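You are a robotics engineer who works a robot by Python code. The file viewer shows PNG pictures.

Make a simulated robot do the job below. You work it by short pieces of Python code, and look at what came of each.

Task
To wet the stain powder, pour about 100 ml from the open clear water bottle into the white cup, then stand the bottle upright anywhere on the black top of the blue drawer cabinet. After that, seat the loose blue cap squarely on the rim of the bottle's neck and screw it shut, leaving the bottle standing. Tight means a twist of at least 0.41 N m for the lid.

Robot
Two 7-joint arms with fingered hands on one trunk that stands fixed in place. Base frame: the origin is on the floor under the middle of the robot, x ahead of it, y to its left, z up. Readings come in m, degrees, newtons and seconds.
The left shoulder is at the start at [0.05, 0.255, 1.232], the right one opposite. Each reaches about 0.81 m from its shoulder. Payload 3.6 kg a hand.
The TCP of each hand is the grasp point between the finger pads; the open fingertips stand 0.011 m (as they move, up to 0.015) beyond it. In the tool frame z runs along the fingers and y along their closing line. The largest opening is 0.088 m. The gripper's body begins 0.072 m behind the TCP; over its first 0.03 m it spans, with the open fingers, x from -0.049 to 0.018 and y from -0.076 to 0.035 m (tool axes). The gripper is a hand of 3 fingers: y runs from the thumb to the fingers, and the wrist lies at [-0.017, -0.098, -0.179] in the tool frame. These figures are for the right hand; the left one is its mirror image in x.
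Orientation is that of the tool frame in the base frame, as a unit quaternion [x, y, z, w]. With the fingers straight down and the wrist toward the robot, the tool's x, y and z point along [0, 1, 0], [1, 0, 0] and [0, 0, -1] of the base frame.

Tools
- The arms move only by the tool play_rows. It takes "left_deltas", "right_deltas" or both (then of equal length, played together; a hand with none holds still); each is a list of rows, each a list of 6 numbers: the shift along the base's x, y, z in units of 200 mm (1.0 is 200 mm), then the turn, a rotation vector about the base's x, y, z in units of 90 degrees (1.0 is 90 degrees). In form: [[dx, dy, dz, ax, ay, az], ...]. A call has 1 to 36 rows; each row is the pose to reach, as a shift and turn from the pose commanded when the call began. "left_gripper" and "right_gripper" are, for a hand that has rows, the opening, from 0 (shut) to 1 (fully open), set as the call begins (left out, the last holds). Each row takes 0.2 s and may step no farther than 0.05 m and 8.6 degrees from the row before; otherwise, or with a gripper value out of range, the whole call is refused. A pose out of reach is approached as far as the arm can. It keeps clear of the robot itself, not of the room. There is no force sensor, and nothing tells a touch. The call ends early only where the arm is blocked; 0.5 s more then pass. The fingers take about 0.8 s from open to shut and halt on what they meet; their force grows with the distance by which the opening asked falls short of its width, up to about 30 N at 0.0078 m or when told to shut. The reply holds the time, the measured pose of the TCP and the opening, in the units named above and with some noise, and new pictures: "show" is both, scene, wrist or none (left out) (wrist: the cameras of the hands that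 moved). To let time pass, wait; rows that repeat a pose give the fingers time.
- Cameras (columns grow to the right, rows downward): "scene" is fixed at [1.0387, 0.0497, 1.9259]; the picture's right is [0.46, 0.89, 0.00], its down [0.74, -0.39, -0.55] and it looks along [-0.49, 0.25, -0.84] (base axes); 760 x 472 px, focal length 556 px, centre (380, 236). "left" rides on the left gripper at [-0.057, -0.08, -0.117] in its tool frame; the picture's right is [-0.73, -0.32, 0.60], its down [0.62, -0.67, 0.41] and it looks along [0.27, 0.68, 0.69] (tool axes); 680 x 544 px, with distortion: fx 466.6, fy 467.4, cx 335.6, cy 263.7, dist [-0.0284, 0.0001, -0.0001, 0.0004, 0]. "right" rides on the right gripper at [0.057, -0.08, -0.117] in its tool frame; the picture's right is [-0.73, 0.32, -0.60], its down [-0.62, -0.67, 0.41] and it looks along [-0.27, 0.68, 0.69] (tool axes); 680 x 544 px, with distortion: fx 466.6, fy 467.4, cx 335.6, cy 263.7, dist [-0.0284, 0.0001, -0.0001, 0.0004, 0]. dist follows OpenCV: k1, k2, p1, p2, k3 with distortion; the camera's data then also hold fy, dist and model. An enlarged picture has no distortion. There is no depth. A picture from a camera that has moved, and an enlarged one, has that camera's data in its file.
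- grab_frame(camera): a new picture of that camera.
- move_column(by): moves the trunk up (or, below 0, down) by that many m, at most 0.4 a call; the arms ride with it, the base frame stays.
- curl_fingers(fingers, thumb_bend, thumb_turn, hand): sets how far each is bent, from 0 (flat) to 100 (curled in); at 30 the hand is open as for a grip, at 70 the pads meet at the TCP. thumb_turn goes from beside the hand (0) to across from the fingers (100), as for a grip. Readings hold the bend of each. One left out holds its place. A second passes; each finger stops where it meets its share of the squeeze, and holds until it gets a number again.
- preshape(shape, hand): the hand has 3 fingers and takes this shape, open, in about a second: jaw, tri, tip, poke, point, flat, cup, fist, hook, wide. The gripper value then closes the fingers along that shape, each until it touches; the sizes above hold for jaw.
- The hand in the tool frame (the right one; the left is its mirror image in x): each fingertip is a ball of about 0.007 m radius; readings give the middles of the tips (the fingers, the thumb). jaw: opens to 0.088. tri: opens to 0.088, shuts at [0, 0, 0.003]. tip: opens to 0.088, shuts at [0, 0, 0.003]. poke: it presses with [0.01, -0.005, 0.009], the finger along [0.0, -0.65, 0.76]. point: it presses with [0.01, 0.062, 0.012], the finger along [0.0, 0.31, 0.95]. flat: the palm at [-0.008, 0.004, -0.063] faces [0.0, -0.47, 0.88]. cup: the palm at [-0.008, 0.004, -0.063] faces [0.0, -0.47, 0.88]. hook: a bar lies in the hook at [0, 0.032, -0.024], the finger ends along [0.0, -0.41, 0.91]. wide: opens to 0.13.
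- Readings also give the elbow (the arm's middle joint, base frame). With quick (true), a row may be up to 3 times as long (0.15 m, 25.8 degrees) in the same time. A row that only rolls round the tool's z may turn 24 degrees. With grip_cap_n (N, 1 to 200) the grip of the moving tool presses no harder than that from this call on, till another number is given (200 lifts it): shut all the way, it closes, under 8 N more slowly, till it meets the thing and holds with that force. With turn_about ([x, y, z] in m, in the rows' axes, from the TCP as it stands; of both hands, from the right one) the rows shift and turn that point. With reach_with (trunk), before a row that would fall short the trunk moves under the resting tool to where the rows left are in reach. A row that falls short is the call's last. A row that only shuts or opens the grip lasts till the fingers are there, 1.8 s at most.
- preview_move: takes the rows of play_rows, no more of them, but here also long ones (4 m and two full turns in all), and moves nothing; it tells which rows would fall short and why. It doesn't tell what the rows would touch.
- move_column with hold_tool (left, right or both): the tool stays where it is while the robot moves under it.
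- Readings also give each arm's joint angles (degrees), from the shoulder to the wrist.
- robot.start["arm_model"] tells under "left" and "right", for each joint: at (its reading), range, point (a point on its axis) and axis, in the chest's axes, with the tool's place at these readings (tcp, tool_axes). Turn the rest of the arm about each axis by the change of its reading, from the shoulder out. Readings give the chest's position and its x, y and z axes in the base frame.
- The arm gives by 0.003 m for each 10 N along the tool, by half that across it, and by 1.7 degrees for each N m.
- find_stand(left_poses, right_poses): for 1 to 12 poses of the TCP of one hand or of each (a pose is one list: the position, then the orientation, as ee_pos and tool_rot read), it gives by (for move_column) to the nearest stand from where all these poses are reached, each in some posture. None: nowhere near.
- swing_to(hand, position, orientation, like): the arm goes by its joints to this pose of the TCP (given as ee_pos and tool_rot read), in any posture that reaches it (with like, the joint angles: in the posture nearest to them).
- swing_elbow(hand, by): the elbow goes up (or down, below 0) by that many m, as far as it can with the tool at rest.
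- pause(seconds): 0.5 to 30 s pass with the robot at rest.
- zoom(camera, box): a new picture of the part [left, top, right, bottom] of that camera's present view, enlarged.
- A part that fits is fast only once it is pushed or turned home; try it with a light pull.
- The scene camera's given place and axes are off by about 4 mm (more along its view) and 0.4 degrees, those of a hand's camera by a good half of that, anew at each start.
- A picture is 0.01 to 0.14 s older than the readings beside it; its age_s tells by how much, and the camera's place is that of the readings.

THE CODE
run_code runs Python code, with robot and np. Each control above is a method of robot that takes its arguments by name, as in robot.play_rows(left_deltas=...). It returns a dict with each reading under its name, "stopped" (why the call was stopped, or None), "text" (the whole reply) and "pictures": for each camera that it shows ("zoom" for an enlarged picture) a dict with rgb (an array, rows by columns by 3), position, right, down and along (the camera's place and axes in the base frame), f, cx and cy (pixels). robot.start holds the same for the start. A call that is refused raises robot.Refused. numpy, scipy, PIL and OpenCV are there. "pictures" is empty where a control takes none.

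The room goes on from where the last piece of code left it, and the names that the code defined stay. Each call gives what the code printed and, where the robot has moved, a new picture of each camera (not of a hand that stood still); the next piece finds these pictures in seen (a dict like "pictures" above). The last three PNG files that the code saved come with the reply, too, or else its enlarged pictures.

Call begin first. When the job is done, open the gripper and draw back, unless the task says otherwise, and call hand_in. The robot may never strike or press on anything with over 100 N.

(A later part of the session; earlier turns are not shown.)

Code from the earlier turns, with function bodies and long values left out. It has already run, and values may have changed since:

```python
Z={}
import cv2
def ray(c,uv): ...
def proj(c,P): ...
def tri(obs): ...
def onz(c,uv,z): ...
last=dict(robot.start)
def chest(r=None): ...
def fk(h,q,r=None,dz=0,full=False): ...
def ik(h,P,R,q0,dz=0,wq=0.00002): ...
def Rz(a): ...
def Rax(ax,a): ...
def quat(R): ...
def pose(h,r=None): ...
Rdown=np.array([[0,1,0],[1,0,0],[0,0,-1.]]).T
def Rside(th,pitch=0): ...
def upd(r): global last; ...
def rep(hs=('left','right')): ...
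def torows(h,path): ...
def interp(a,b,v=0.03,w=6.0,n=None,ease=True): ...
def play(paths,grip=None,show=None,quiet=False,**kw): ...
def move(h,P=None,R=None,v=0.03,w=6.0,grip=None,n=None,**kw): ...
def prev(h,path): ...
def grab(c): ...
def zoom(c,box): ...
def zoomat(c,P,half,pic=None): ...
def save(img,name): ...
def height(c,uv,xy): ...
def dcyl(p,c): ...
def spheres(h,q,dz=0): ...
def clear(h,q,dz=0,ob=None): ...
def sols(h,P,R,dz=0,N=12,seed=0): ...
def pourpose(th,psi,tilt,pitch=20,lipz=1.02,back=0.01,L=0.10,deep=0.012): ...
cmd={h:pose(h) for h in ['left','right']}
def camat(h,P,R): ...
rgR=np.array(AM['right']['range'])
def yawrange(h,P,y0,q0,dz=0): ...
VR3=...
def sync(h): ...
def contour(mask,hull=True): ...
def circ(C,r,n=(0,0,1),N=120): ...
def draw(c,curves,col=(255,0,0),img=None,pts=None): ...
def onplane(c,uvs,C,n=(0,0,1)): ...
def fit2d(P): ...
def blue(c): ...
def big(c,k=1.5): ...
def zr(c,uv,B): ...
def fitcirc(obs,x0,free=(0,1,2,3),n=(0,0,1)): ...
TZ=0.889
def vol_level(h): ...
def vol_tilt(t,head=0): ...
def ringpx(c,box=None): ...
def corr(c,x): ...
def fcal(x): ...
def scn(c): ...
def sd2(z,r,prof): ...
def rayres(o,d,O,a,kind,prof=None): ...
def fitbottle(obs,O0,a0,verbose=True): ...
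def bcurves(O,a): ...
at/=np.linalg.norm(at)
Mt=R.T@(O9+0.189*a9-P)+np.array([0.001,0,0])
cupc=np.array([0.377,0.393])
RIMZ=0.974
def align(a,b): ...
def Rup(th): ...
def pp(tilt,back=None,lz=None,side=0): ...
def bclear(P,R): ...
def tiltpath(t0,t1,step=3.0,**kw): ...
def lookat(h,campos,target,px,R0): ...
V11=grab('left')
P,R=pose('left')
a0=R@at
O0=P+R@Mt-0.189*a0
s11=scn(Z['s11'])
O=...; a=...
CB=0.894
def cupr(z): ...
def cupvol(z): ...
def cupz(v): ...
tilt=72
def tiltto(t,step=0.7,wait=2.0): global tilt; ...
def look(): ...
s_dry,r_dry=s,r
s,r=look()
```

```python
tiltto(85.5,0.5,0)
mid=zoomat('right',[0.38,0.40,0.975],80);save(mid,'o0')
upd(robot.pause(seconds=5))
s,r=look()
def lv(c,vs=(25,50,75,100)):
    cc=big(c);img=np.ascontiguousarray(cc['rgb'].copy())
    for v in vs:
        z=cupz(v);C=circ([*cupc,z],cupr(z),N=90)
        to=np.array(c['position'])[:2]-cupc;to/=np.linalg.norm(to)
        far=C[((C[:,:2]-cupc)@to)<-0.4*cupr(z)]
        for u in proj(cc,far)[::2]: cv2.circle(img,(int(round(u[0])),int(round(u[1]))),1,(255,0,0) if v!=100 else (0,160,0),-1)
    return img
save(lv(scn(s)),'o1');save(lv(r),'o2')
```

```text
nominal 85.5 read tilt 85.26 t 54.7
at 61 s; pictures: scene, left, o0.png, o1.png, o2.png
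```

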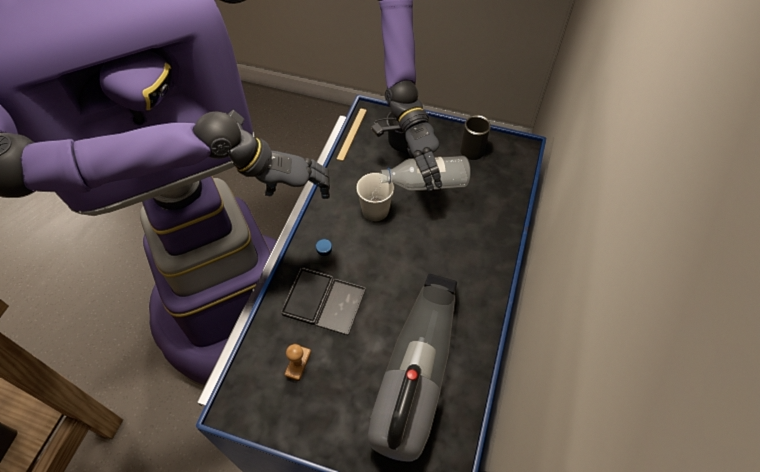

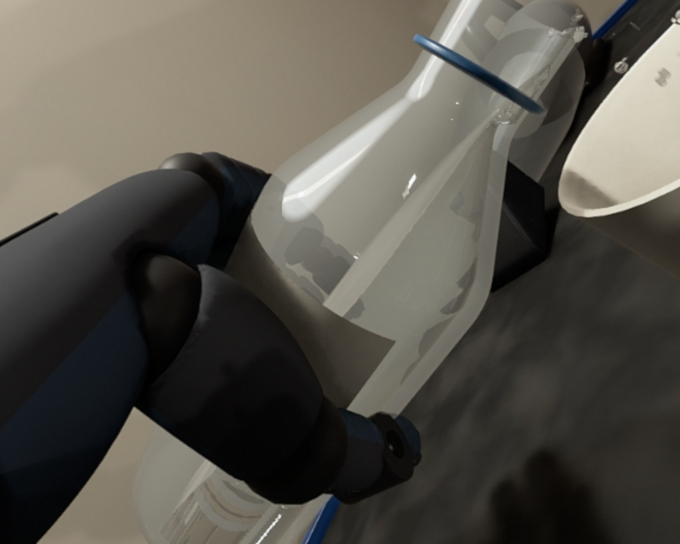

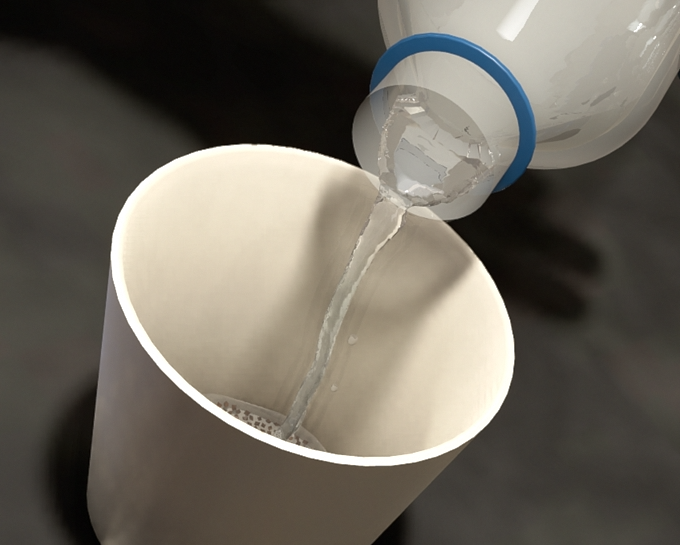

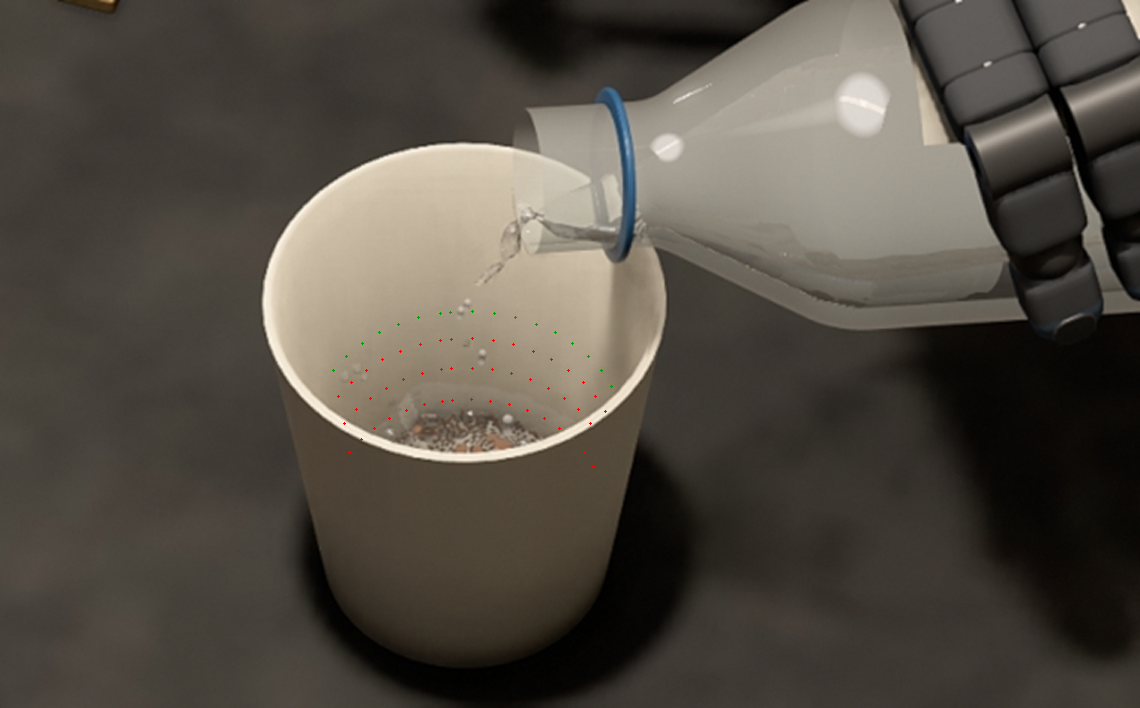

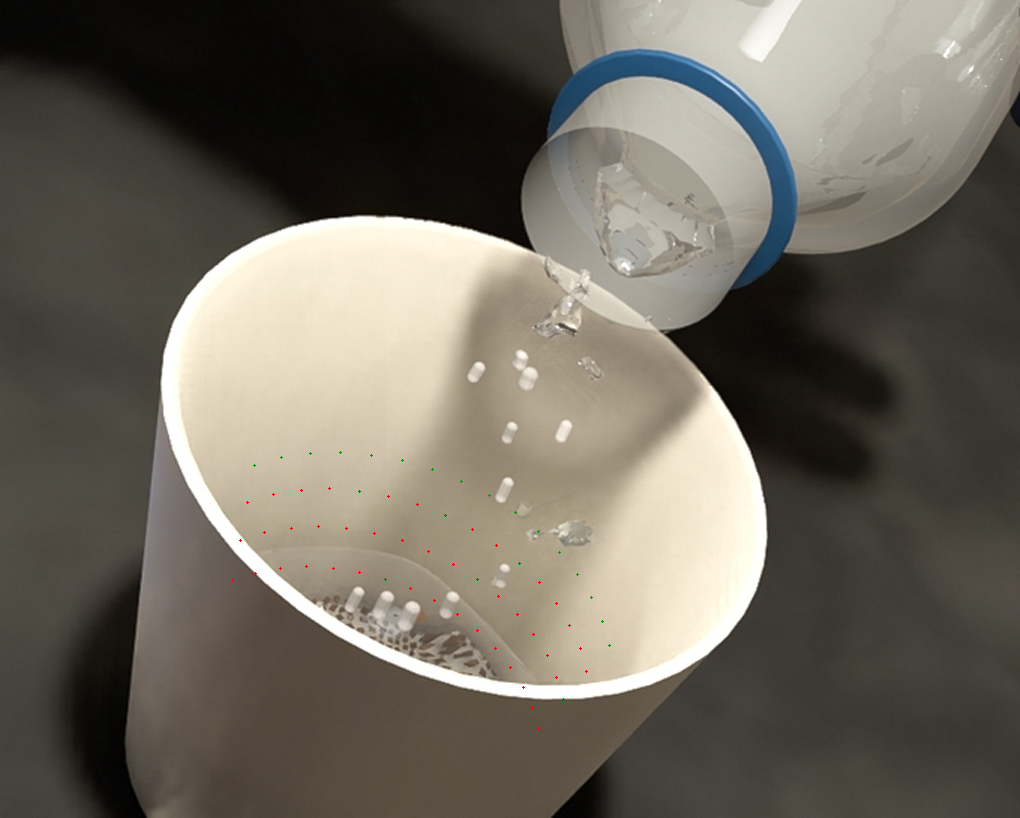

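```python
tiltto(88,0.5,4)
s,r=look()
save(lv(scn(s)),'o1');save(lv(r),'o2')
```

```text
nominal 88 read tilt 87.82 t 70.1
at 71 s; pictures: scene, left, o1.png, o2.png
```

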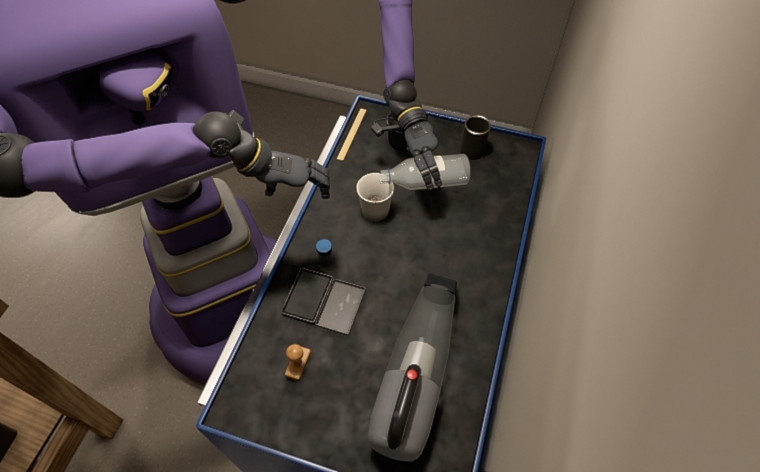

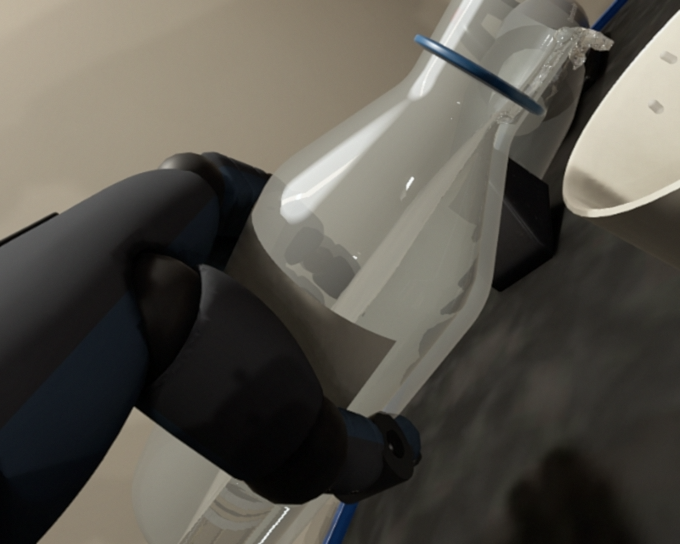

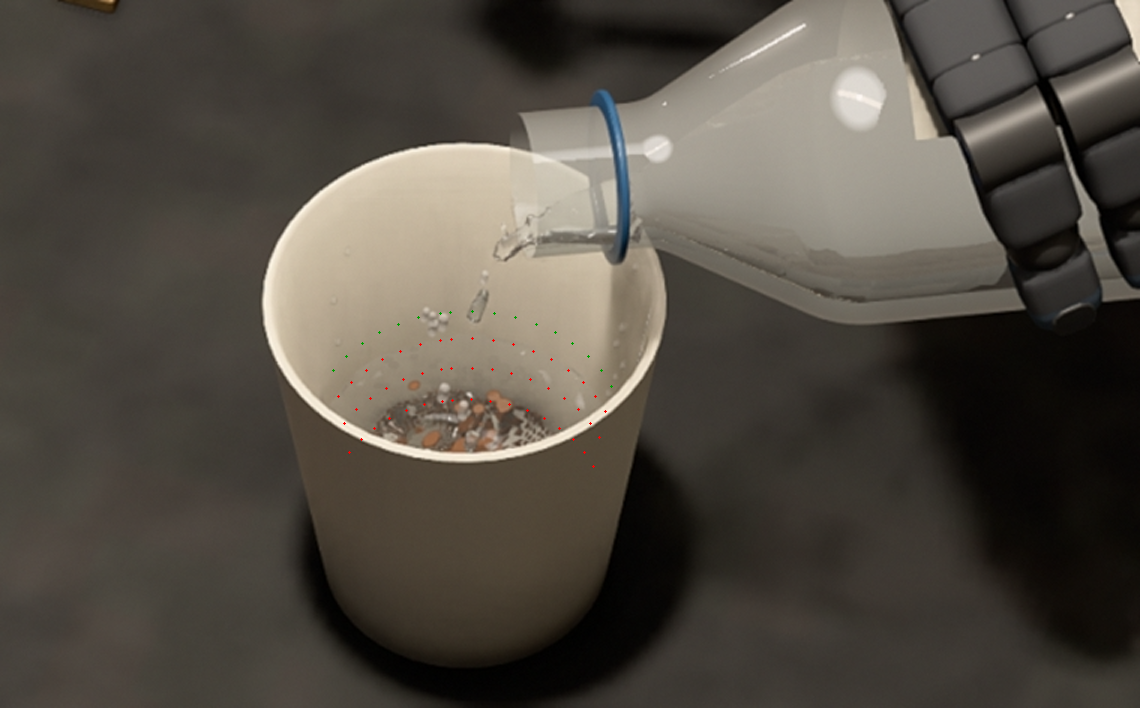

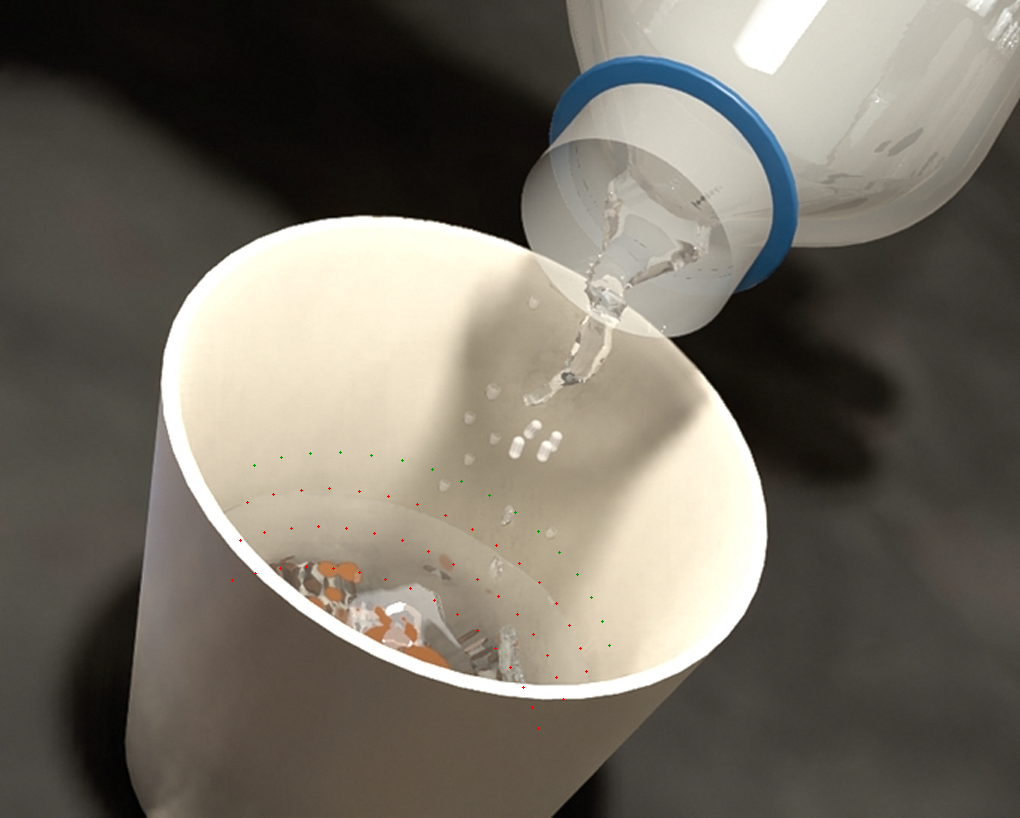

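```python
tiltto(89.1,0.5,3.5)
tiltto(78,2.0,3)
s,r=look()
save(lv(scn(s)),'o1');save(lv(r),'o2')
```

```text
nominal 89.1 read tilt 88.65 t 78.7
nominal 78 read tilt 77.91 t 83.7
at 84 s; pictures: scene, left, o1.png, o2.png
```

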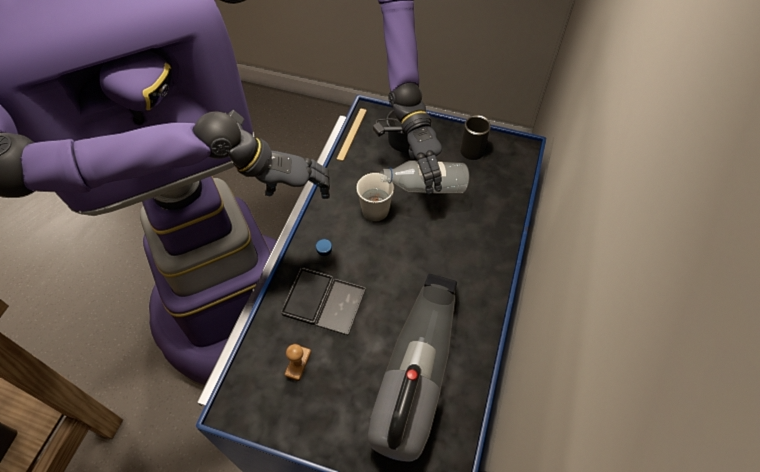

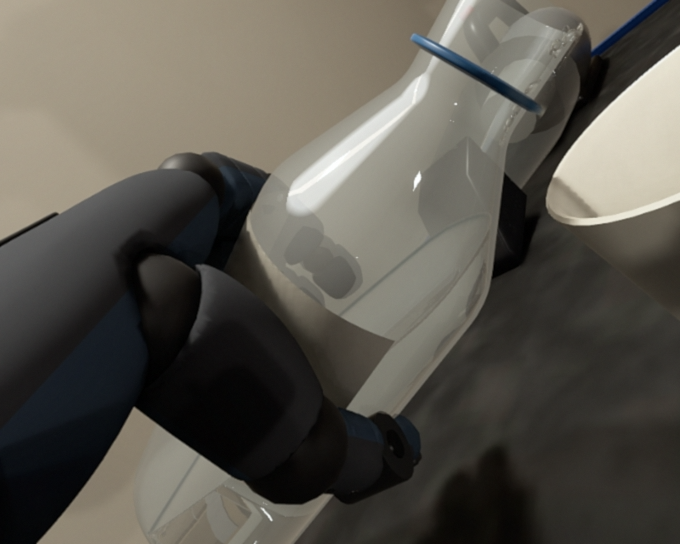

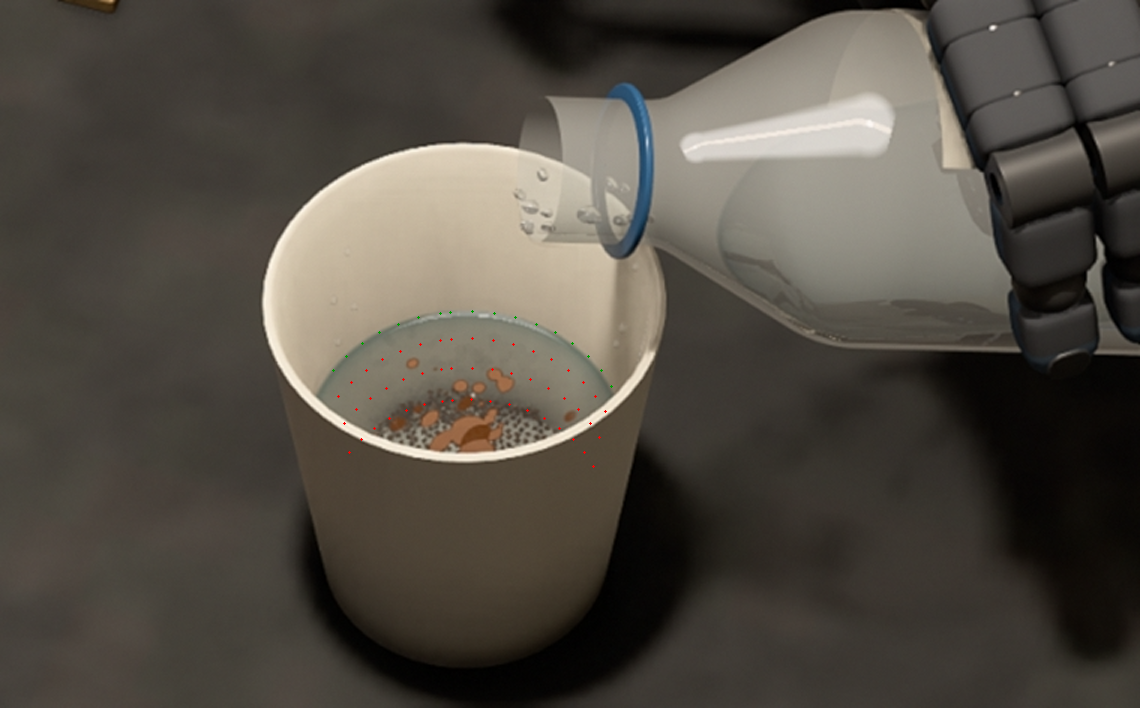

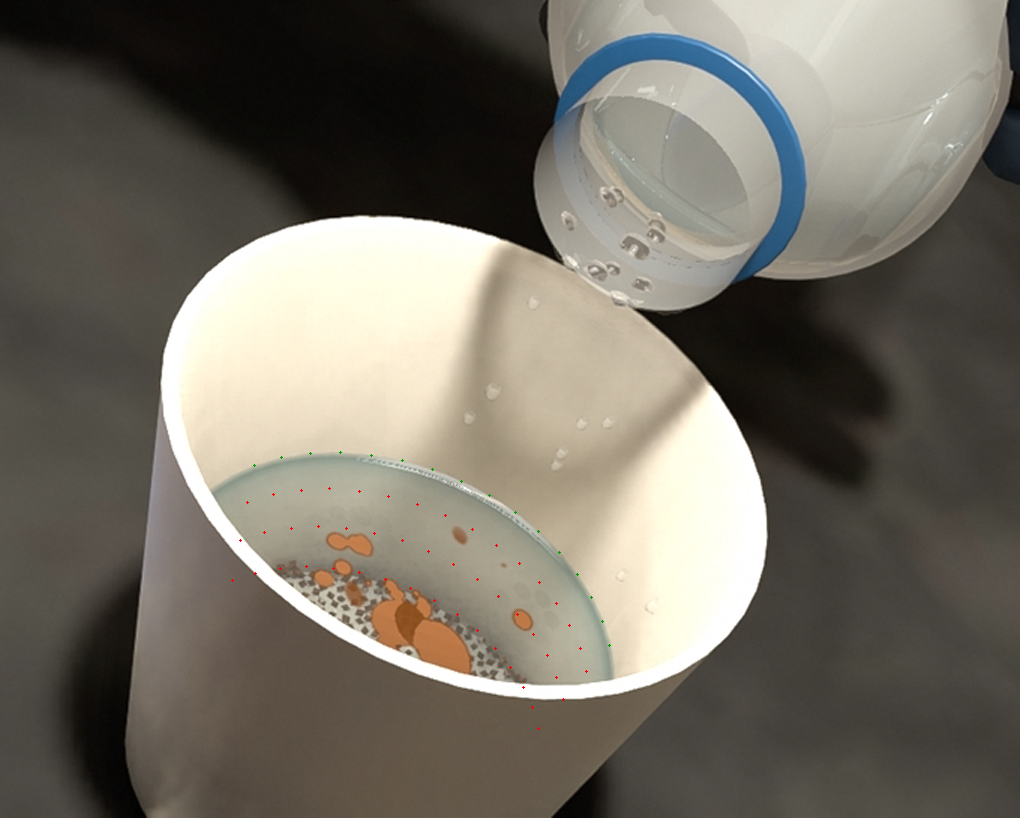

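```python
s_full,r_full=s,r
save(lv(r_dry,(0,100)),'o0')
play({'left':tiltpath(78,0,3)});tilt=0
upd(robot.pause(seconds=2))
V12=grab('left')
Z['s12']=zoom('scene',[360,100,500,220]);save(Z['s12'],'o1')
Z['r12']=zoomat('right',cmd['left'][0]+[0,0,-0.02],110);save(Z['r12'],'o2')
```

```text
left pos [0.4239 0.5046 1.0464] err mm [0.2 0.9 1.3] rot err [ 0.3   0.24 -0.04] w 0.0474 bend [47.0, 50.0, 99.0] q [25.2, 84.7, -66.6, 77.0, 32.1, 46.9, 118.1] elb [0.0656, 0.5634, 1.2809]
at 93 s; pictures: scene, left, o0.png, o1.png, o2.png
```

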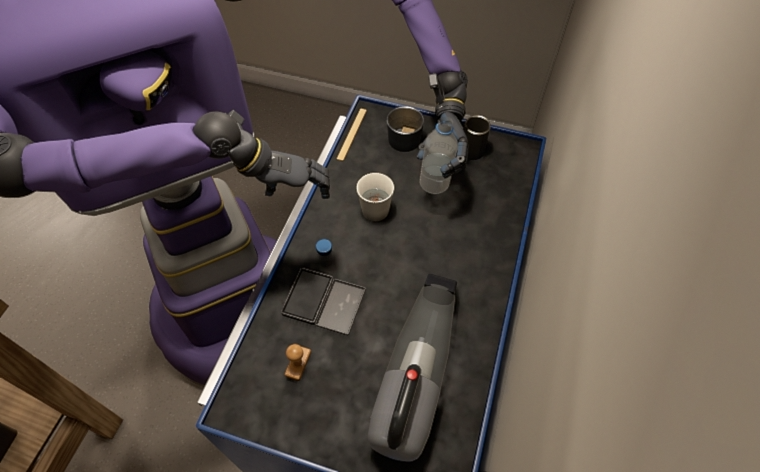

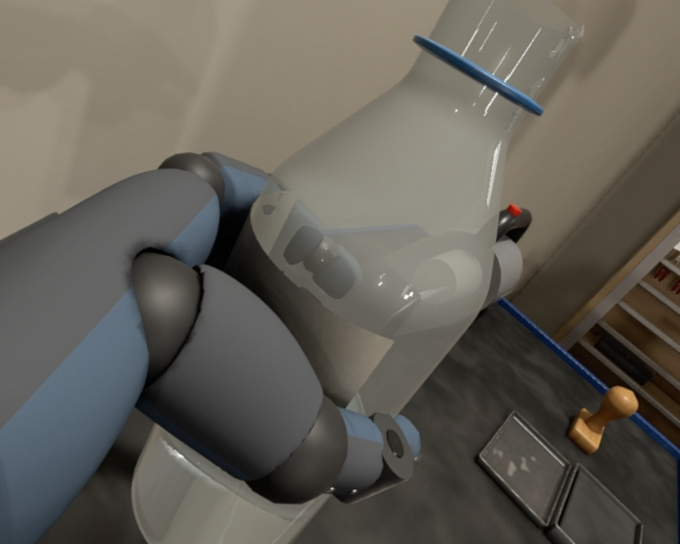

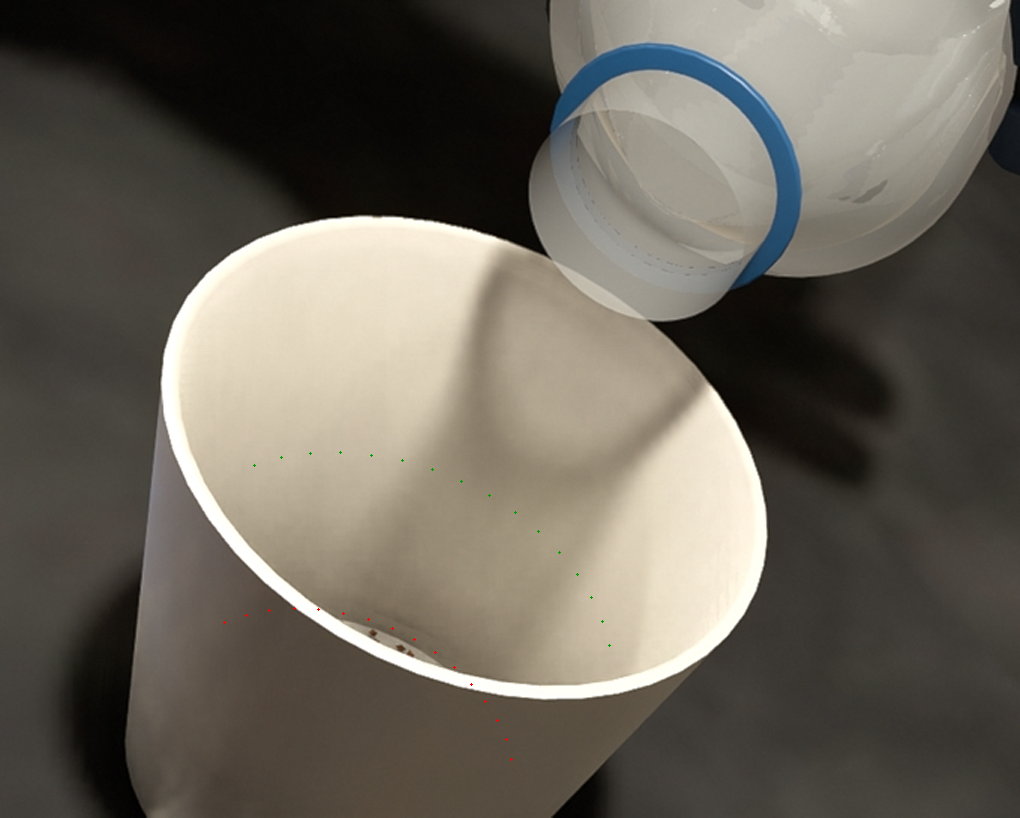

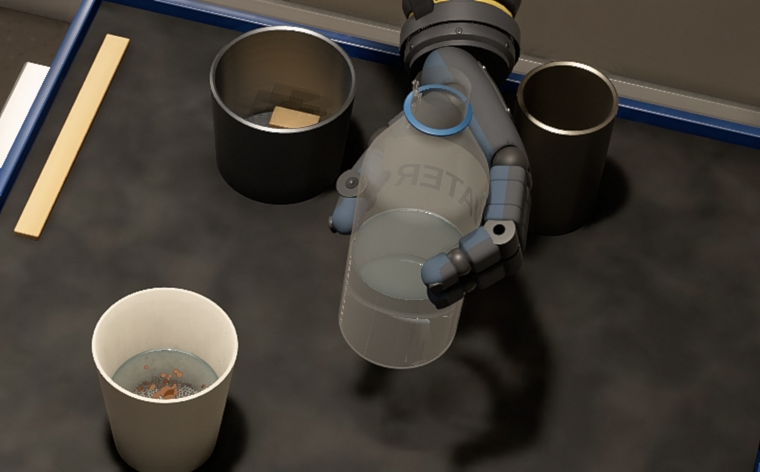

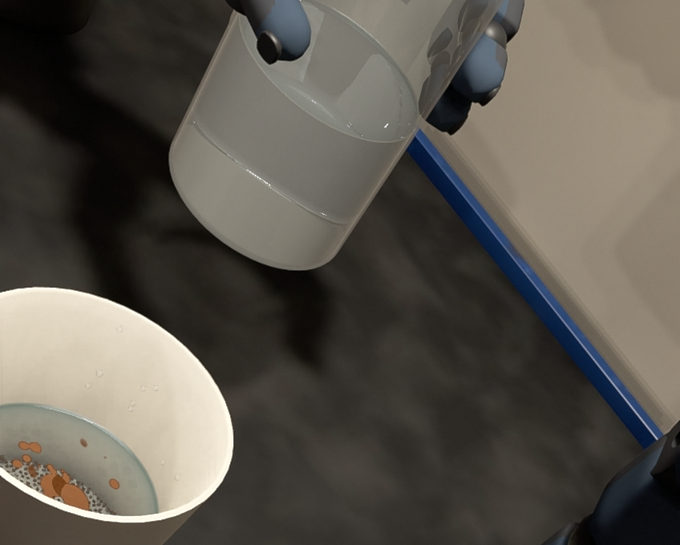

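```python
P,R=pose('left');a0=R@at;O0=P+R@Mt-0.189*a0
s12=scn(Z['s12'])
O,a=fitbottle([(s12,[(339,315),(346,270),(362,165),(395,368),(358,355),(440,354),(459,315)],'s'),(s12,[(404,108),(438,85),(473,111),(440,135)],'ring'),
 (Z['r12'],[(230,18),(195,92),(169,160),(200,220),(300,270),(338,249),(400,158)],'s'),
 (V12,[(414,38),(542,113)],'ring'),(V12,[(410,76),(350,115),(280,165),(490,290),(440,368),(133,495)],'s')],O0,a0)
print(O,a,O0,a0)
w,_=fitcirc([(Z['r12'],[(242,40),(300,110),(390,142),(418,122),(385,55),(325,10)]),(s12,[(351,250),(400,208),(445,220),(410,299),(365,281)])],[*O[:2],O[2]+0.06,0.031]);print(w,'depth',w[2]-O[2],'poured',(0.9848-TZ-(w[2]-O[2]))*np.pi*0.0315**2*1e6)
Ot=R.T@(O-P);at2=R.T@a;print(Ot,at2)
def RsideR(th,pitch=0):
    R=np.array([[0,0,1],[0,-1,0],[1,0,0.]]).T
    return Rz(th)@Rax([0,1,0],pitch)@R
for xy in [(0.49,0.335),(0.50,0.32)]:
  for th in [75,90,105]:
    for pitch in [0,12]:
        R_=RsideR(th,pitch);P_=np.r_[xy,0.985]+0.022*R_[:,2]
        print(xy,th,pitch,robot.find_stand(right_poses=[P_.tolist()+quat(R_)],left_poses=[[*xy,1.085]+quat(Rz(y)@Rdown) for y in (60,-30,-120)])['text'],'|',robot.find_stand(right_poses=[P_.tolist()+quat(R_)])['text'])
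```

```text
res mm [ 0.1 -0.1  0.3 -1.1 -0.3 -0.9  0.2 -0.7  0.6  0.8 -0.3  0.4  0.2 -0.5 -1.9 -0.7  0.4  0.7  2.7  1.8 -0.9 -0.5 -0.6 -0.8  0.3 -2.7]
[0.4165 0.5172 0.9636] [0.0266 0.0136 0.9996] [0.4188 0.5213 0.9621] [ 0.0015 -0.0069  1.    ]
[0.4175 0.5184 1.0262 0.0315] depth 0.06260507284849037 poured 103.47673099624485
[ 0.0826 -0.007   0.0128] [-0.9411  0.078  -0.329 ]
(0.49, 0.335) 75 0 by: None | by: None
(0.49, 0.335) 75 12 by: None | by: None
(0.49, 0.335) 90 0 by: -0.3 | by: -0.4
(0.49, 0.335) 90 12 by: -0.3 | by: -0.4
(0.49, 0.335) 105 0 by: -0.3 | by: -0.4
(0.49, 0.335) 105 12 by: -0.3 | by: -0.4
(0.5, 0.32) 75 0 by: None | by: None
(0.5, 0.32) 75 12 by: None | by: None
(0.5, 0.32) 90 0 by: -0.3 | by: -0.4
(0.5, 0.32) 90 12 by: -0.3 | by: -0.4
(0.5, 0.32) 105 0 by: -0.3 | by: -0.4
(0.5, 0.32) 105 12 by: -0.3 | by: -0.4
at 93 s; pictures: scene
```

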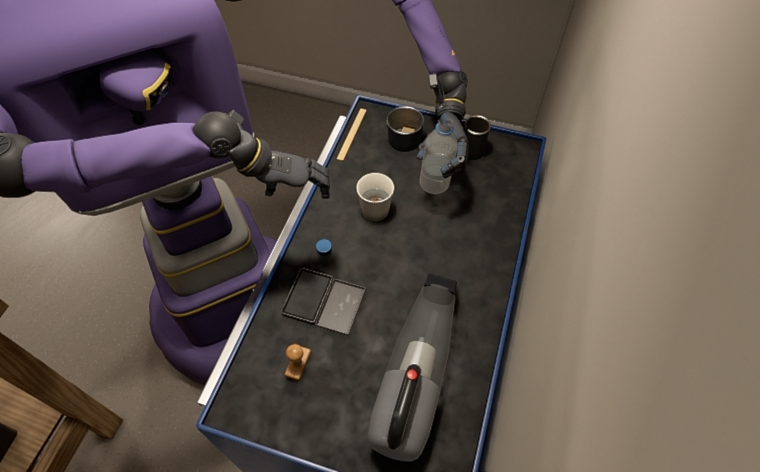

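```python
for uv in [(142,449),(272,331),(3,432),(85,535)]:
    print(onz(VR3,uv,0.897))
keep=dict(last)
def withchest(dz):
    cp=np.array([0.0155-0.17*dz,0.002,1.329+dz]);pt=0.035-0.45*dz
    last['chest position']=cp.tolist();last['chest axes']=Rax([0,1,0],np.degrees(pt)).T.tolist()
for dz in [0,-0.1,-0.2]:
    withchest(dz)
    for P_ in [[0.41,0.235,1.085],[0.395,0.225,1.085],[0.4186,0.246,0.905]]:
        print(dz,P_,yawrange('right',np.array(P_),60,[85,-10,-90,70,-105,50,-150]))
        print(dz,P_,yawrange('right',np.array(P_),60,[85,-10,-90,70,75,-50,30]))
last.update(keep)
```

```text
[0.4477 0.1809 0.897 ]
[0.5479 0.2816 0.897 ]
[0.3666 0.1879 0.897 ]
[0.4202 0.1318 0.897 ]
0 [0.41, 0.235, 1.085] [(30, array([  87.,  -21.,  -98.,   70., -127.,   67., -109.])), (70, array([  84.,  -16.,  -93.,   66., -105.,   50., -165.]))]
0 [0.41, 0.235, 1.085] [(30, array([ 87., -21., -98.,  70.,  53., -67.,  71.])), (100, array([ 79., -22., -82.,  46.,  95., -60., -39.]))]
0 [0.395, 0.225, 1.085] [(20, array([  86.,  -22.,  -97.,   74., -130.,   76.,  -97.])), (70, array([  85.,  -13.,  -94.,   72., -108.,   50., -159.]))]
0 [0.395, 0.225, 1.085] [(20, array([ 86., -22., -97.,  74.,  50., -76.,  83.])), (110, array([ 78., -21., -81.,  47.,  98., -65., -49.]))]
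0 [0.4186, 0.246, 0.905] None
0 [0.4186, 0.246, 0.905] None
-0.1 [0.41, 0.235, 1.085] [(20, array([ 102.,  -23.,  -90.,   73., -119.,   81., -101.])), (70, array([  96.,  -15.,  -85.,   71., -101.,   59., -161.]))]
-0.1 [0.41, 0.235, 1.085] [(20, array([102., -23., -90.,  73.,  61., -81.,  79.])), (110, array([ 95., -23., -81.,  45., 109., -69., -45.]))]
-0.1 [0.395, 0.225, 1.085] [(20, array([ 103.,  -22.,  -91.,   78., -118.,   82.,  -97.])), (80, array([  99.,  -12.,  -89.,   74.,  -91.,   55., -172.]))]
-0.1 [0.395, 0.225, 1.085] [(20, array([103., -22., -91.,  78.,  62., -82.,  83.])), (120, array([ 94., -23., -79.,  46., 111., -75., -54.]))]
-0.1 [0.4186, 0.246, 0.905] [(40, array([  78.,  -22., -102.,   63., -133.,   56., -119.])), (70, array([  78.,  -19.,  -98.,   58., -110.,   43., -166.]))]
-0.1 [0.4186, 0.246, 0.905] [(40, array([  78.,  -22., -102.,   63.,   47.,  -56.,   61.])), (90, array([ 74., -23., -89.,  45.,  87., -49., -28.]))]
-0.2 [0.41, 0.235, 1.085] [(20, array([ 125.,  -23.,  -90.,   70.,  -98.,   78., -103.])), (70, array([ 108.,  -16.,  -76.,   69.,  -95.,   68., -162.]))]
-0.2 [0.41, 0.235, 1.085] [(30, array([117., -21., -83.,  71.,  74., -80.,  66.])), (110, array([115., -23., -88.,  44., 130., -71., -44.]))]
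-0.2 [0.395, 0.225, 1.085] [(20, array([ 119.,  -22.,  -83.,   75., -106.,   86., -101.])), (80, array([ 106.,  -14.,  -74.,   72.,  -91.,   69., -172.]))]
-0.2 [0.395, 0.225, 1.085] [(20, array([119., -22., -83.,  75.,  74., -86.,  79.])), (120, array([115., -23., -87.,  44., 134., -75., -53.]))]
-0.2 [0.4186, 0.246, 0.905] [(30, array([  94.,  -23.,  -95.,   72., -127.,   72., -107.])), (70, array([  91.,  -17.,  -92.,   70., -108.,   53., -159.]))]
-0.2 [0.4186, 0.246, 0.905] [(30, array([ 93., -23., -95.,  72.,  52., -72.,  73.])), (100, array([ 85., -21., -82.,  53.,  92., -61., -31.]))]
at 93 s; pictures: none, as the robot has not moved
```

```python
keep=dict(last)
for dz in [-0.1,-0.2,-0.3]:
    withchest(dz)
    for xy in [(0.49,0.335),(0.45,0.275)]:
        for th in [80,95,110]:
            R_=RsideR(th,12);P_=np.r_[xy,0.985]+0.022*R_[:,2]
            best=None
            for q0 in [[70,-15,-90,40,90,20,0],[70,-15,-90,40,-90,-20,150],[70,-15,-60,40,0,20,60],[70,-15,-90,40,150,20,-60]]:
                q,e=ik('right',P_,R_,np.array(q0,float))
                m=np.min(np.minimum(q-rgR[:,0],rgR[:,1]-q))
                if best is None or (round(e,3),-m)<best[0]: best=((round(e,3),-m),q)
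            print(dz,xy,th,best[0][0],np.round(best[1]),np.round(fk('right',best[1],full=True)[2][3],2))
        print('   L',yawrange('left',np.array([*xy,1.085]),-30,[60,50,-60,90,85,-100,0]))
last.update(keep)
```

```text
-0.1 (0.49, 0.335) 80 0.032 [ 60. -23. -90.  51. 152.  31.  -7.] [ 0.28 -0.11  1.07]
-0.1 (0.49, 0.335) 95 0.023 [ 62. -23. -90.  45. 147.  14.  -2.] [ 0.28 -0.11  1.08]
-0.1 (0.49, 0.335) 110 0.028 [ 64. -23. -87.  39. 164.  -6. -22.] [ 0.29 -0.11  1.09]
   L [(-200, array([ 115.,   32., -121.,   69.,  120., -115., -170.])), (140, array([ 124.,   28., -136.,   77.,  119., -106.,  172.]))]
-0.1 (0.45, 0.275) 80 0.0 [ 53. -15. -88.  68. 149.  41. -14.] [ 0.27 -0.14  1.04]
-0.1 (0.45, 0.275) 95 0.0 [  66.  -12. -100.   67.  149.   26.    4.] [ 0.31 -0.16  1.08]
-0.1 (0.45, 0.275) 110 0.0 [ 62. -11. -89.  59.  40.   0. 101.] [ 0.3  -0.17  1.07]
   L [(-220, array([ 114.,   33., -113.,   89.,  114., -115., -168.])), (130, array([ 135.,   18., -146.,   93.,  129.,  -93.,  172.]))]
-0.2 (0.49, 0.335) 80 0.016 [ 74. -23. -90.  62. -10. -42. 165.] [ 0.32 -0.11  1.02]
-0.2 (0.49, 0.335) 95 0.0 [ 78. -23. -93.  55.  -5. -22. 164.] [ 0.33 -0.11  1.04]
-0.2 (0.49, 0.335) 110 0.001 [ 82. -23. -96.  47. 164.  -1.  -1.] [ 0.33 -0.11  1.05]
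   L [(-190, array([ 138.,   24., -146.,   66.,  144., -115., -172.])), (150, array([ 140.,   23., -146.,   73.,  135., -113.,  172.]))]
-0.2 (0.45, 0.275) 80 0.0 [ 57. -15. -77.  83. -17. -52. 144.] [ 0.3  -0.14  0.94]
-0.2 (0.45, 0.275) 95 0.0 [ 76.  -9. -92.  83.  -6. -36. 161.] [ 0.35 -0.18  1.02]
-0.2 (0.45, 0.275) 110 0.0 [ 60. -10. -69.  77.  42. -24.  86.] [ 0.31 -0.17  0.95]
   L [(-210, array([ 138.,   28., -130.,   85.,  135., -115., -169.])), (130, array([ 145.,   24., -137.,   92.,  130., -109.,  172.]))]
-0.3 (0.49, 0.335) 80 0.012 [ 94. -23. -90.  70.   7. -50. 164.] [ 0.36 -0.11  1.  ]
-0.3 (0.49, 0.335) 95 0.0 [ 91. -21. -85.  66.  14. -32. 149.] [ 0.36 -0.12  0.99]
-0.3 (0.49, 0.335) 110 0.0 [ 109.  -22. -109.   59.  152.    6.   41.] [ 0.36 -0.11  1.06]
   L [(-130, array([ 146.,   35., -138.,   56.,  164., -115., -112.])), (120, array([ 158.,   22., -146.,   79.,  124., -115.,  142.]))]
-0.3 (0.45, 0.275) 80 0.0 [ 65. -20. -68.  91.  -7. -64. 133.] [ 0.32 -0.12  0.87]
-0.3 (0.45, 0.275) 95 0.0 [ 88.  -9. -84.  91.  11. -45. 151.] [ 0.38 -0.18  0.97]
-0.3 (0.45, 0.275) 110 0.0 [ 66. -14. -59.  86.  39. -40.  91.] [ 0.34 -0.16  0.87]
   L [(-150, array([ 147.,   35., -128.,   72.,  161., -115., -114.])), (130, array([ 162.,   16., -147.,   84.,  140., -115.,  158.]))]
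at 93 s; pictures: none, as the robot has not moved
```

```python
move('left',cmd['left'][0]+[0.02,0,0.03],v=0.015)
r=upd(robot.move_column(by=-0.11,hold_tool='both'));print(r['text'])
rep()
Pq=np.array([0.43,0.17,1.15]);Rq=Rz(65)@Rdown
q0=np.array(last['right_joint angles'])
q1,e=ik('right',Pq,Rq,np.array([q0[0],q0[1],q0[2],q0[3],q0[4]+180,-q0[5],q0[6]+180]));print(q1,e)
for s_ in np.linspace(0,1,9):
    q=q0+(q1-q0)*s_;P,R,pts=fk('right',q,full=True)
    print(np.round(P,3),np.round(pts[5],3),clear('right',q))
```

```text
left pos [0.4431 0.5031 1.074 ] err mm [-0.6 -0.6 -1.1] rot err [ 0.36  0.2  -0.12] w 0.0474 bend [47.0, 50.0, 99.0] q [28.8, 85.9, -64.7, 78.5, 27.1, 43.6, 124.6] elb [0.0663, 0.5637, 1.2905]
time: 96.2
left_ee_pos: [0.4432, 0.5044, 1.0773]
left_tool_rot: [0.477, 0.657, -0.319, 0.489]
left_grip_width: 0.0474
left_shape: jaw
left_bend: [47.0, 50.0, 99.0]
left_fingertips: [[-0.0097, 0.0317, 0.0037], [0.0106, 0.0334, 0.004], [-0.0018, -0.0313, 0.0018]]
left_joint angles: [38.8, 101.8, -64.5, 93.1, 25.9, 40.4, 134.5]
left_elbow: [0.0403, 0.5647, 1.2565]
right_ee_pos: [0.4169, 0.213, 1.1162]
right_tool_rot: [0.219, 0.975, 0.014, -0.026]
right_grip_width: 0.0876
right_shape: jaw
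right_bend: [30.0, 30.0, 97.0]
right_fingertips: [[0.0107, 0.0516, 0.003], [-0.0104, 0.0514, 0.0034], [-0.0005, -0.0507, 0.0009]]
right_joint angles: [102.0, -8.9, -83.5, 78.2, -97.7, 60.7, -153.0]
right_elbow: [0.3525, -0.1795, 1.2606]
trunk travel left (down, up): [-0.359, 0.398]
chest position: [0.0375, 0.0025, 1.2177]
chest axes: [[0.996, -0.0002, -0.0888], [0.0, 1.0, -0.0022], [0.0888, 0.0022, 0.996]]
left pos [0.4432 0.5044 1.0773] err mm [-0.5  0.7  2.2] rot err [-0.07 -0.01 -0.02] w 0.0474 bend [47.0, 50.0, 99.0] q [38.8, 101.8, -64.5, 93.1, 25.9, 40.4, 134.5] elb [0.0403, 0.5647, 1.2565]
right pos [0.4169 0.213  1.1162] err mm [0.4 0.5 0.8] rot err [-0.21  0.11 -0.04] w 0.0876 bend [30.0, 30.0, 97.0] q [102.0, -8.9, -83.5, 78.2, -97.7, 60.7, -153.0] elb [0.3525, -0.1795, 1.2606]
[105.4278  -3.3734 -81.3437  81.6356  85.1675 -64.9694  23.6158] 9.996981960628788e-07
[0.415 0.21  1.118] [0.395 0.107 1.294] (np.float64(0.219), 'thumbT')
[0.347 0.259 1.175] [0.397 0.103 1.298] (np.float64(0.241), 'thumb2')
[0.329 0.288 1.263] [0.398 0.099 1.302] (np.float64(0.274), 'hand2')
[0.368 0.295 1.339] [0.399 0.095 1.307] (np.float64(0.306), 'hand2')
[0.439 0.284 1.366] [0.4   0.091 1.311] (np.float64(0.33), 'hand2')
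[0.504 0.263 1.335] [0.401 0.087 1.316] (np.float64(0.337), 'hand2')
[0.527 0.235 1.267] [0.402 0.083 1.32 ] (np.float64(0.312), 'camT')
[0.499 0.205 1.195] [0.403 0.079 1.324] (np.float64(0.283), 'thumbT')
[0.43 0.17 1.15] [0.404 0.074 1.329] (np.float64(0.252), 'thumbT')
at 96 s; pictures: scene, left
```

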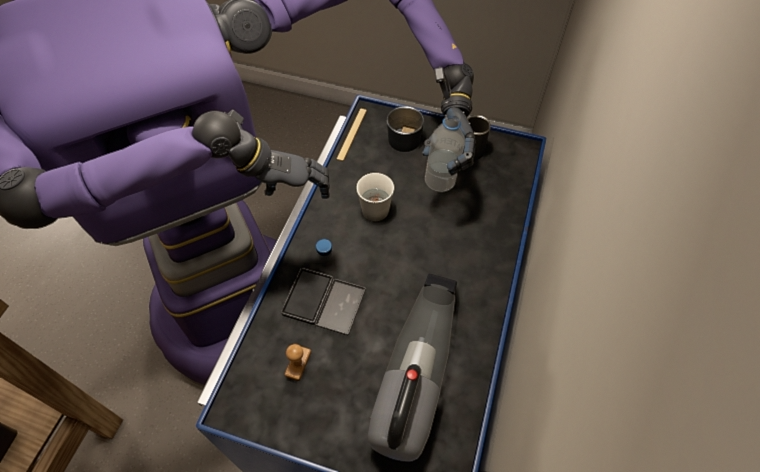

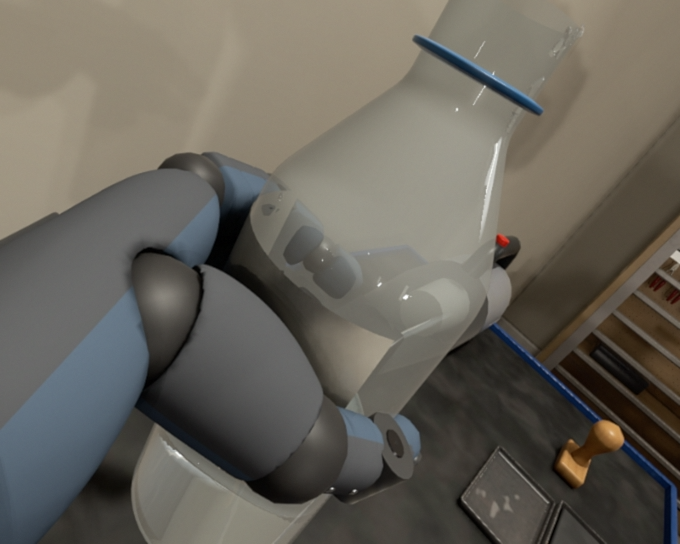

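```python
r=upd(robot.swing_to(hand='right',position=Pq.tolist(),orientation=quat(Rq),like=q1.tolist()))
cmd['right']=(Pq,Rq);rep()
CAP=np.array([0.4186,0.246])
Rc=Rz(62)@Rdown
t=prev('right',[(np.r_[CAP,0.98],Rc),(np.r_[CAP,0.904],Rc)]);print(t)
if 'every row' in t:
    move('right',np.r_[CAP,0.99],Rc)
    VC1=grab('right');Z['c1']=zoomat('right',[*CAP,0.9],60,VC1)
```

```text
left pos [0.4426 0.5037 1.0753] err mm [-1.1 -0.   0.2] rot err [-0.07 -0.01 -0.02] w 0.0474 bend [47.0, 50.0, 98.0] q [38.9, 102.3, -64.3, 93.5, 25.9, 40.5, 134.9] elb [0.0393, 0.5657, 1.254]
right pos [0.4309 0.1706 1.1506] err mm [0.9 0.6 0.6] rot err [0.   0.   0.04] w 0.0876 bend [30.0, 30.0, 97.0] q [104.1, -3.3, -78.4, 82.6, 83.0, -67.6, 24.0] elb [0.3577, -0.2083, 1.2676]
every row is in reach
right fingertips at the last pose, as now bent (base frame): [[0.434, 0.296, 0.901], [0.451, 0.286, 0.901], [0.395, 0.201, 0.903]]
right pos [0.4176 0.2462 0.9886] err mm [-1.   0.2 -1.4] rot err [-0.14 -0.08 -0.02] w 0.0876 bend [30.0, 30.0, 97.0] q [90.5, -16.9, -93.4, 70.5, 67.5, -54.0, 32.3] elb [0.3416, -0.1351, 1.1881]
at 104 s; pictures: scene, right, 154_zoom.png
```

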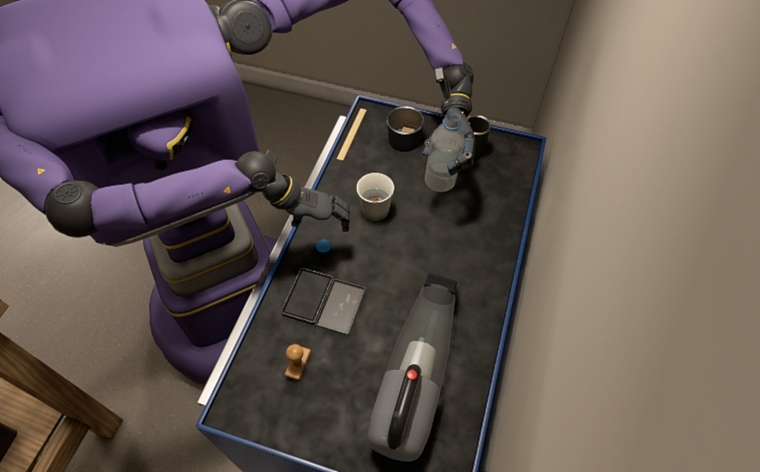

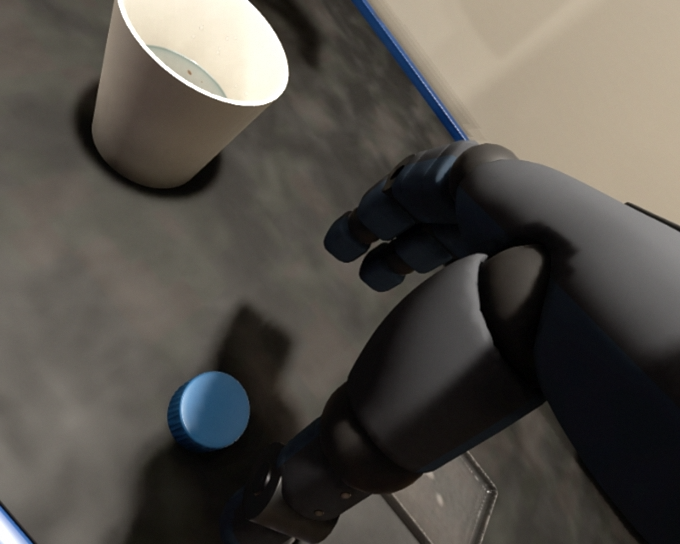

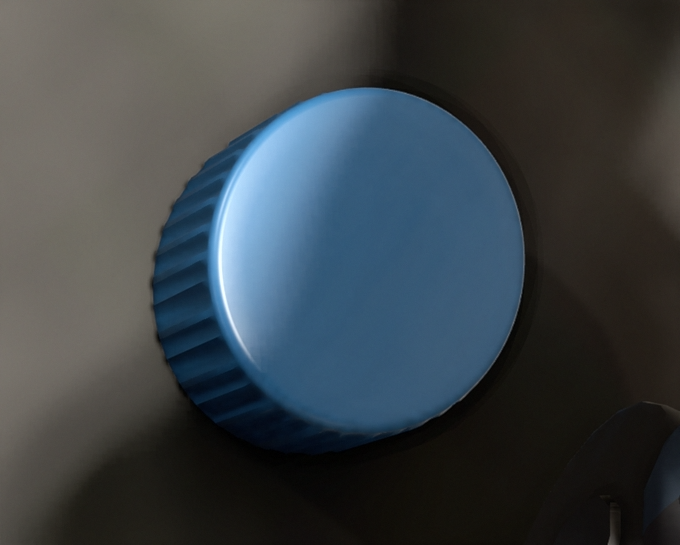

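```python
top1=[(365,87),(450,112),(505,175),(525,260),(500,355),(440,415),(345,433),(260,392),(218,320),(208,255),(232,160),(290,107)]
bot1=[(185,187),(160,235),(151,295),(163,360),(200,412),(250,443),(310,453)]
top0=contour(blue(Z['rcap']))[::40]
print(fitcirc([(Z['c1'],top1),(Z['rcap'],top0)],[*CAP,0.905,0.0167]))
for z in [0.903,0.905,0.907]: print(z,fit2d(onplane(Z['c1'],top1,[0,0,z])),fit2d(onplane(Z['rcap'],top0,[0,0,z])))
for z in [0.887,0.889,0.891]: print(z,fit2d(onplane(Z['c1'],bot1,[0,0,z])))
for g in [0.6,0.38,0.6]:
    play({'right':[cmd['right']]*2},grip={'right':g},quiet=True,grip_cap_n=200)
    print(g,last['right_grip_width'],last['right_bend'],last['right_fingertips'])
    if g==0.38:
        save(zoom('scene',[290,170,390,250]),'o1');save(grab('right'),'o2');save(zoomat('left',cmd['right'][0],60),'o3')
```

```text
(array([0.4183, 0.2455, 0.907 , 0.0166]), 0.0004922455774390498)
0.903 (array([0.4204, 0.2472]), np.float64(0.016966827570303336), np.float64(0.00011453829909943873)) (array([0.4188, 0.2464]), np.float64(0.016762358186981734), np.float64(5.1291693298524134e-05))
0.905 (array([0.4195, 0.2467]), np.float64(0.016799501854613746), np.float64(0.0001134087300747899)) (array([0.4184, 0.2457]), np.float64(0.016662463322947522), np.float64(5.0986021705567366e-05))
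0.907 (array([0.4186, 0.2463]), np.float64(0.016632176138935615), np.float64(0.00011227916105015055)) (array([0.418, 0.245]), np.float64(0.0165625684588985), np.float64(5.068035011261718e-05))
0.887 (array([0.4204, 0.2472]), np.float64(0.016749213383966968), np.float64(5.6995957652629016e-05))
0.889 (array([0.4196, 0.2468]), np.float64(0.01659611271317844), np.float64(5.647497083679253e-05))
0.891 (array([0.4188, 0.2464]), np.float64(0.016443012042400777), np.float64(5.595398402095061e-05))
0.6 0.0526 [46.0, 46.0, 100.0] [[0.0106, 0.0335, 0.0028], [-0.0102, 0.034, 0.002], [-0.0003, -0.0335, 0.0022]]
0.38 0.0324 [55.0, 55.0, 100.0] [[0.0103, 0.0239, 0.0029], [-0.0102, 0.0239, 0.003], [-0.0002, -0.0235, 0.0021]]
0.6 0.0507 [46.0, 48.0, 100.0] [[0.0104, 0.033, 0.0035], [-0.0105, 0.0329, 0.0042], [0.0001, -0.0337, 0.0014]]
at 107 s; pictures: scene, right, o1.png, o2.png, o3.png
```

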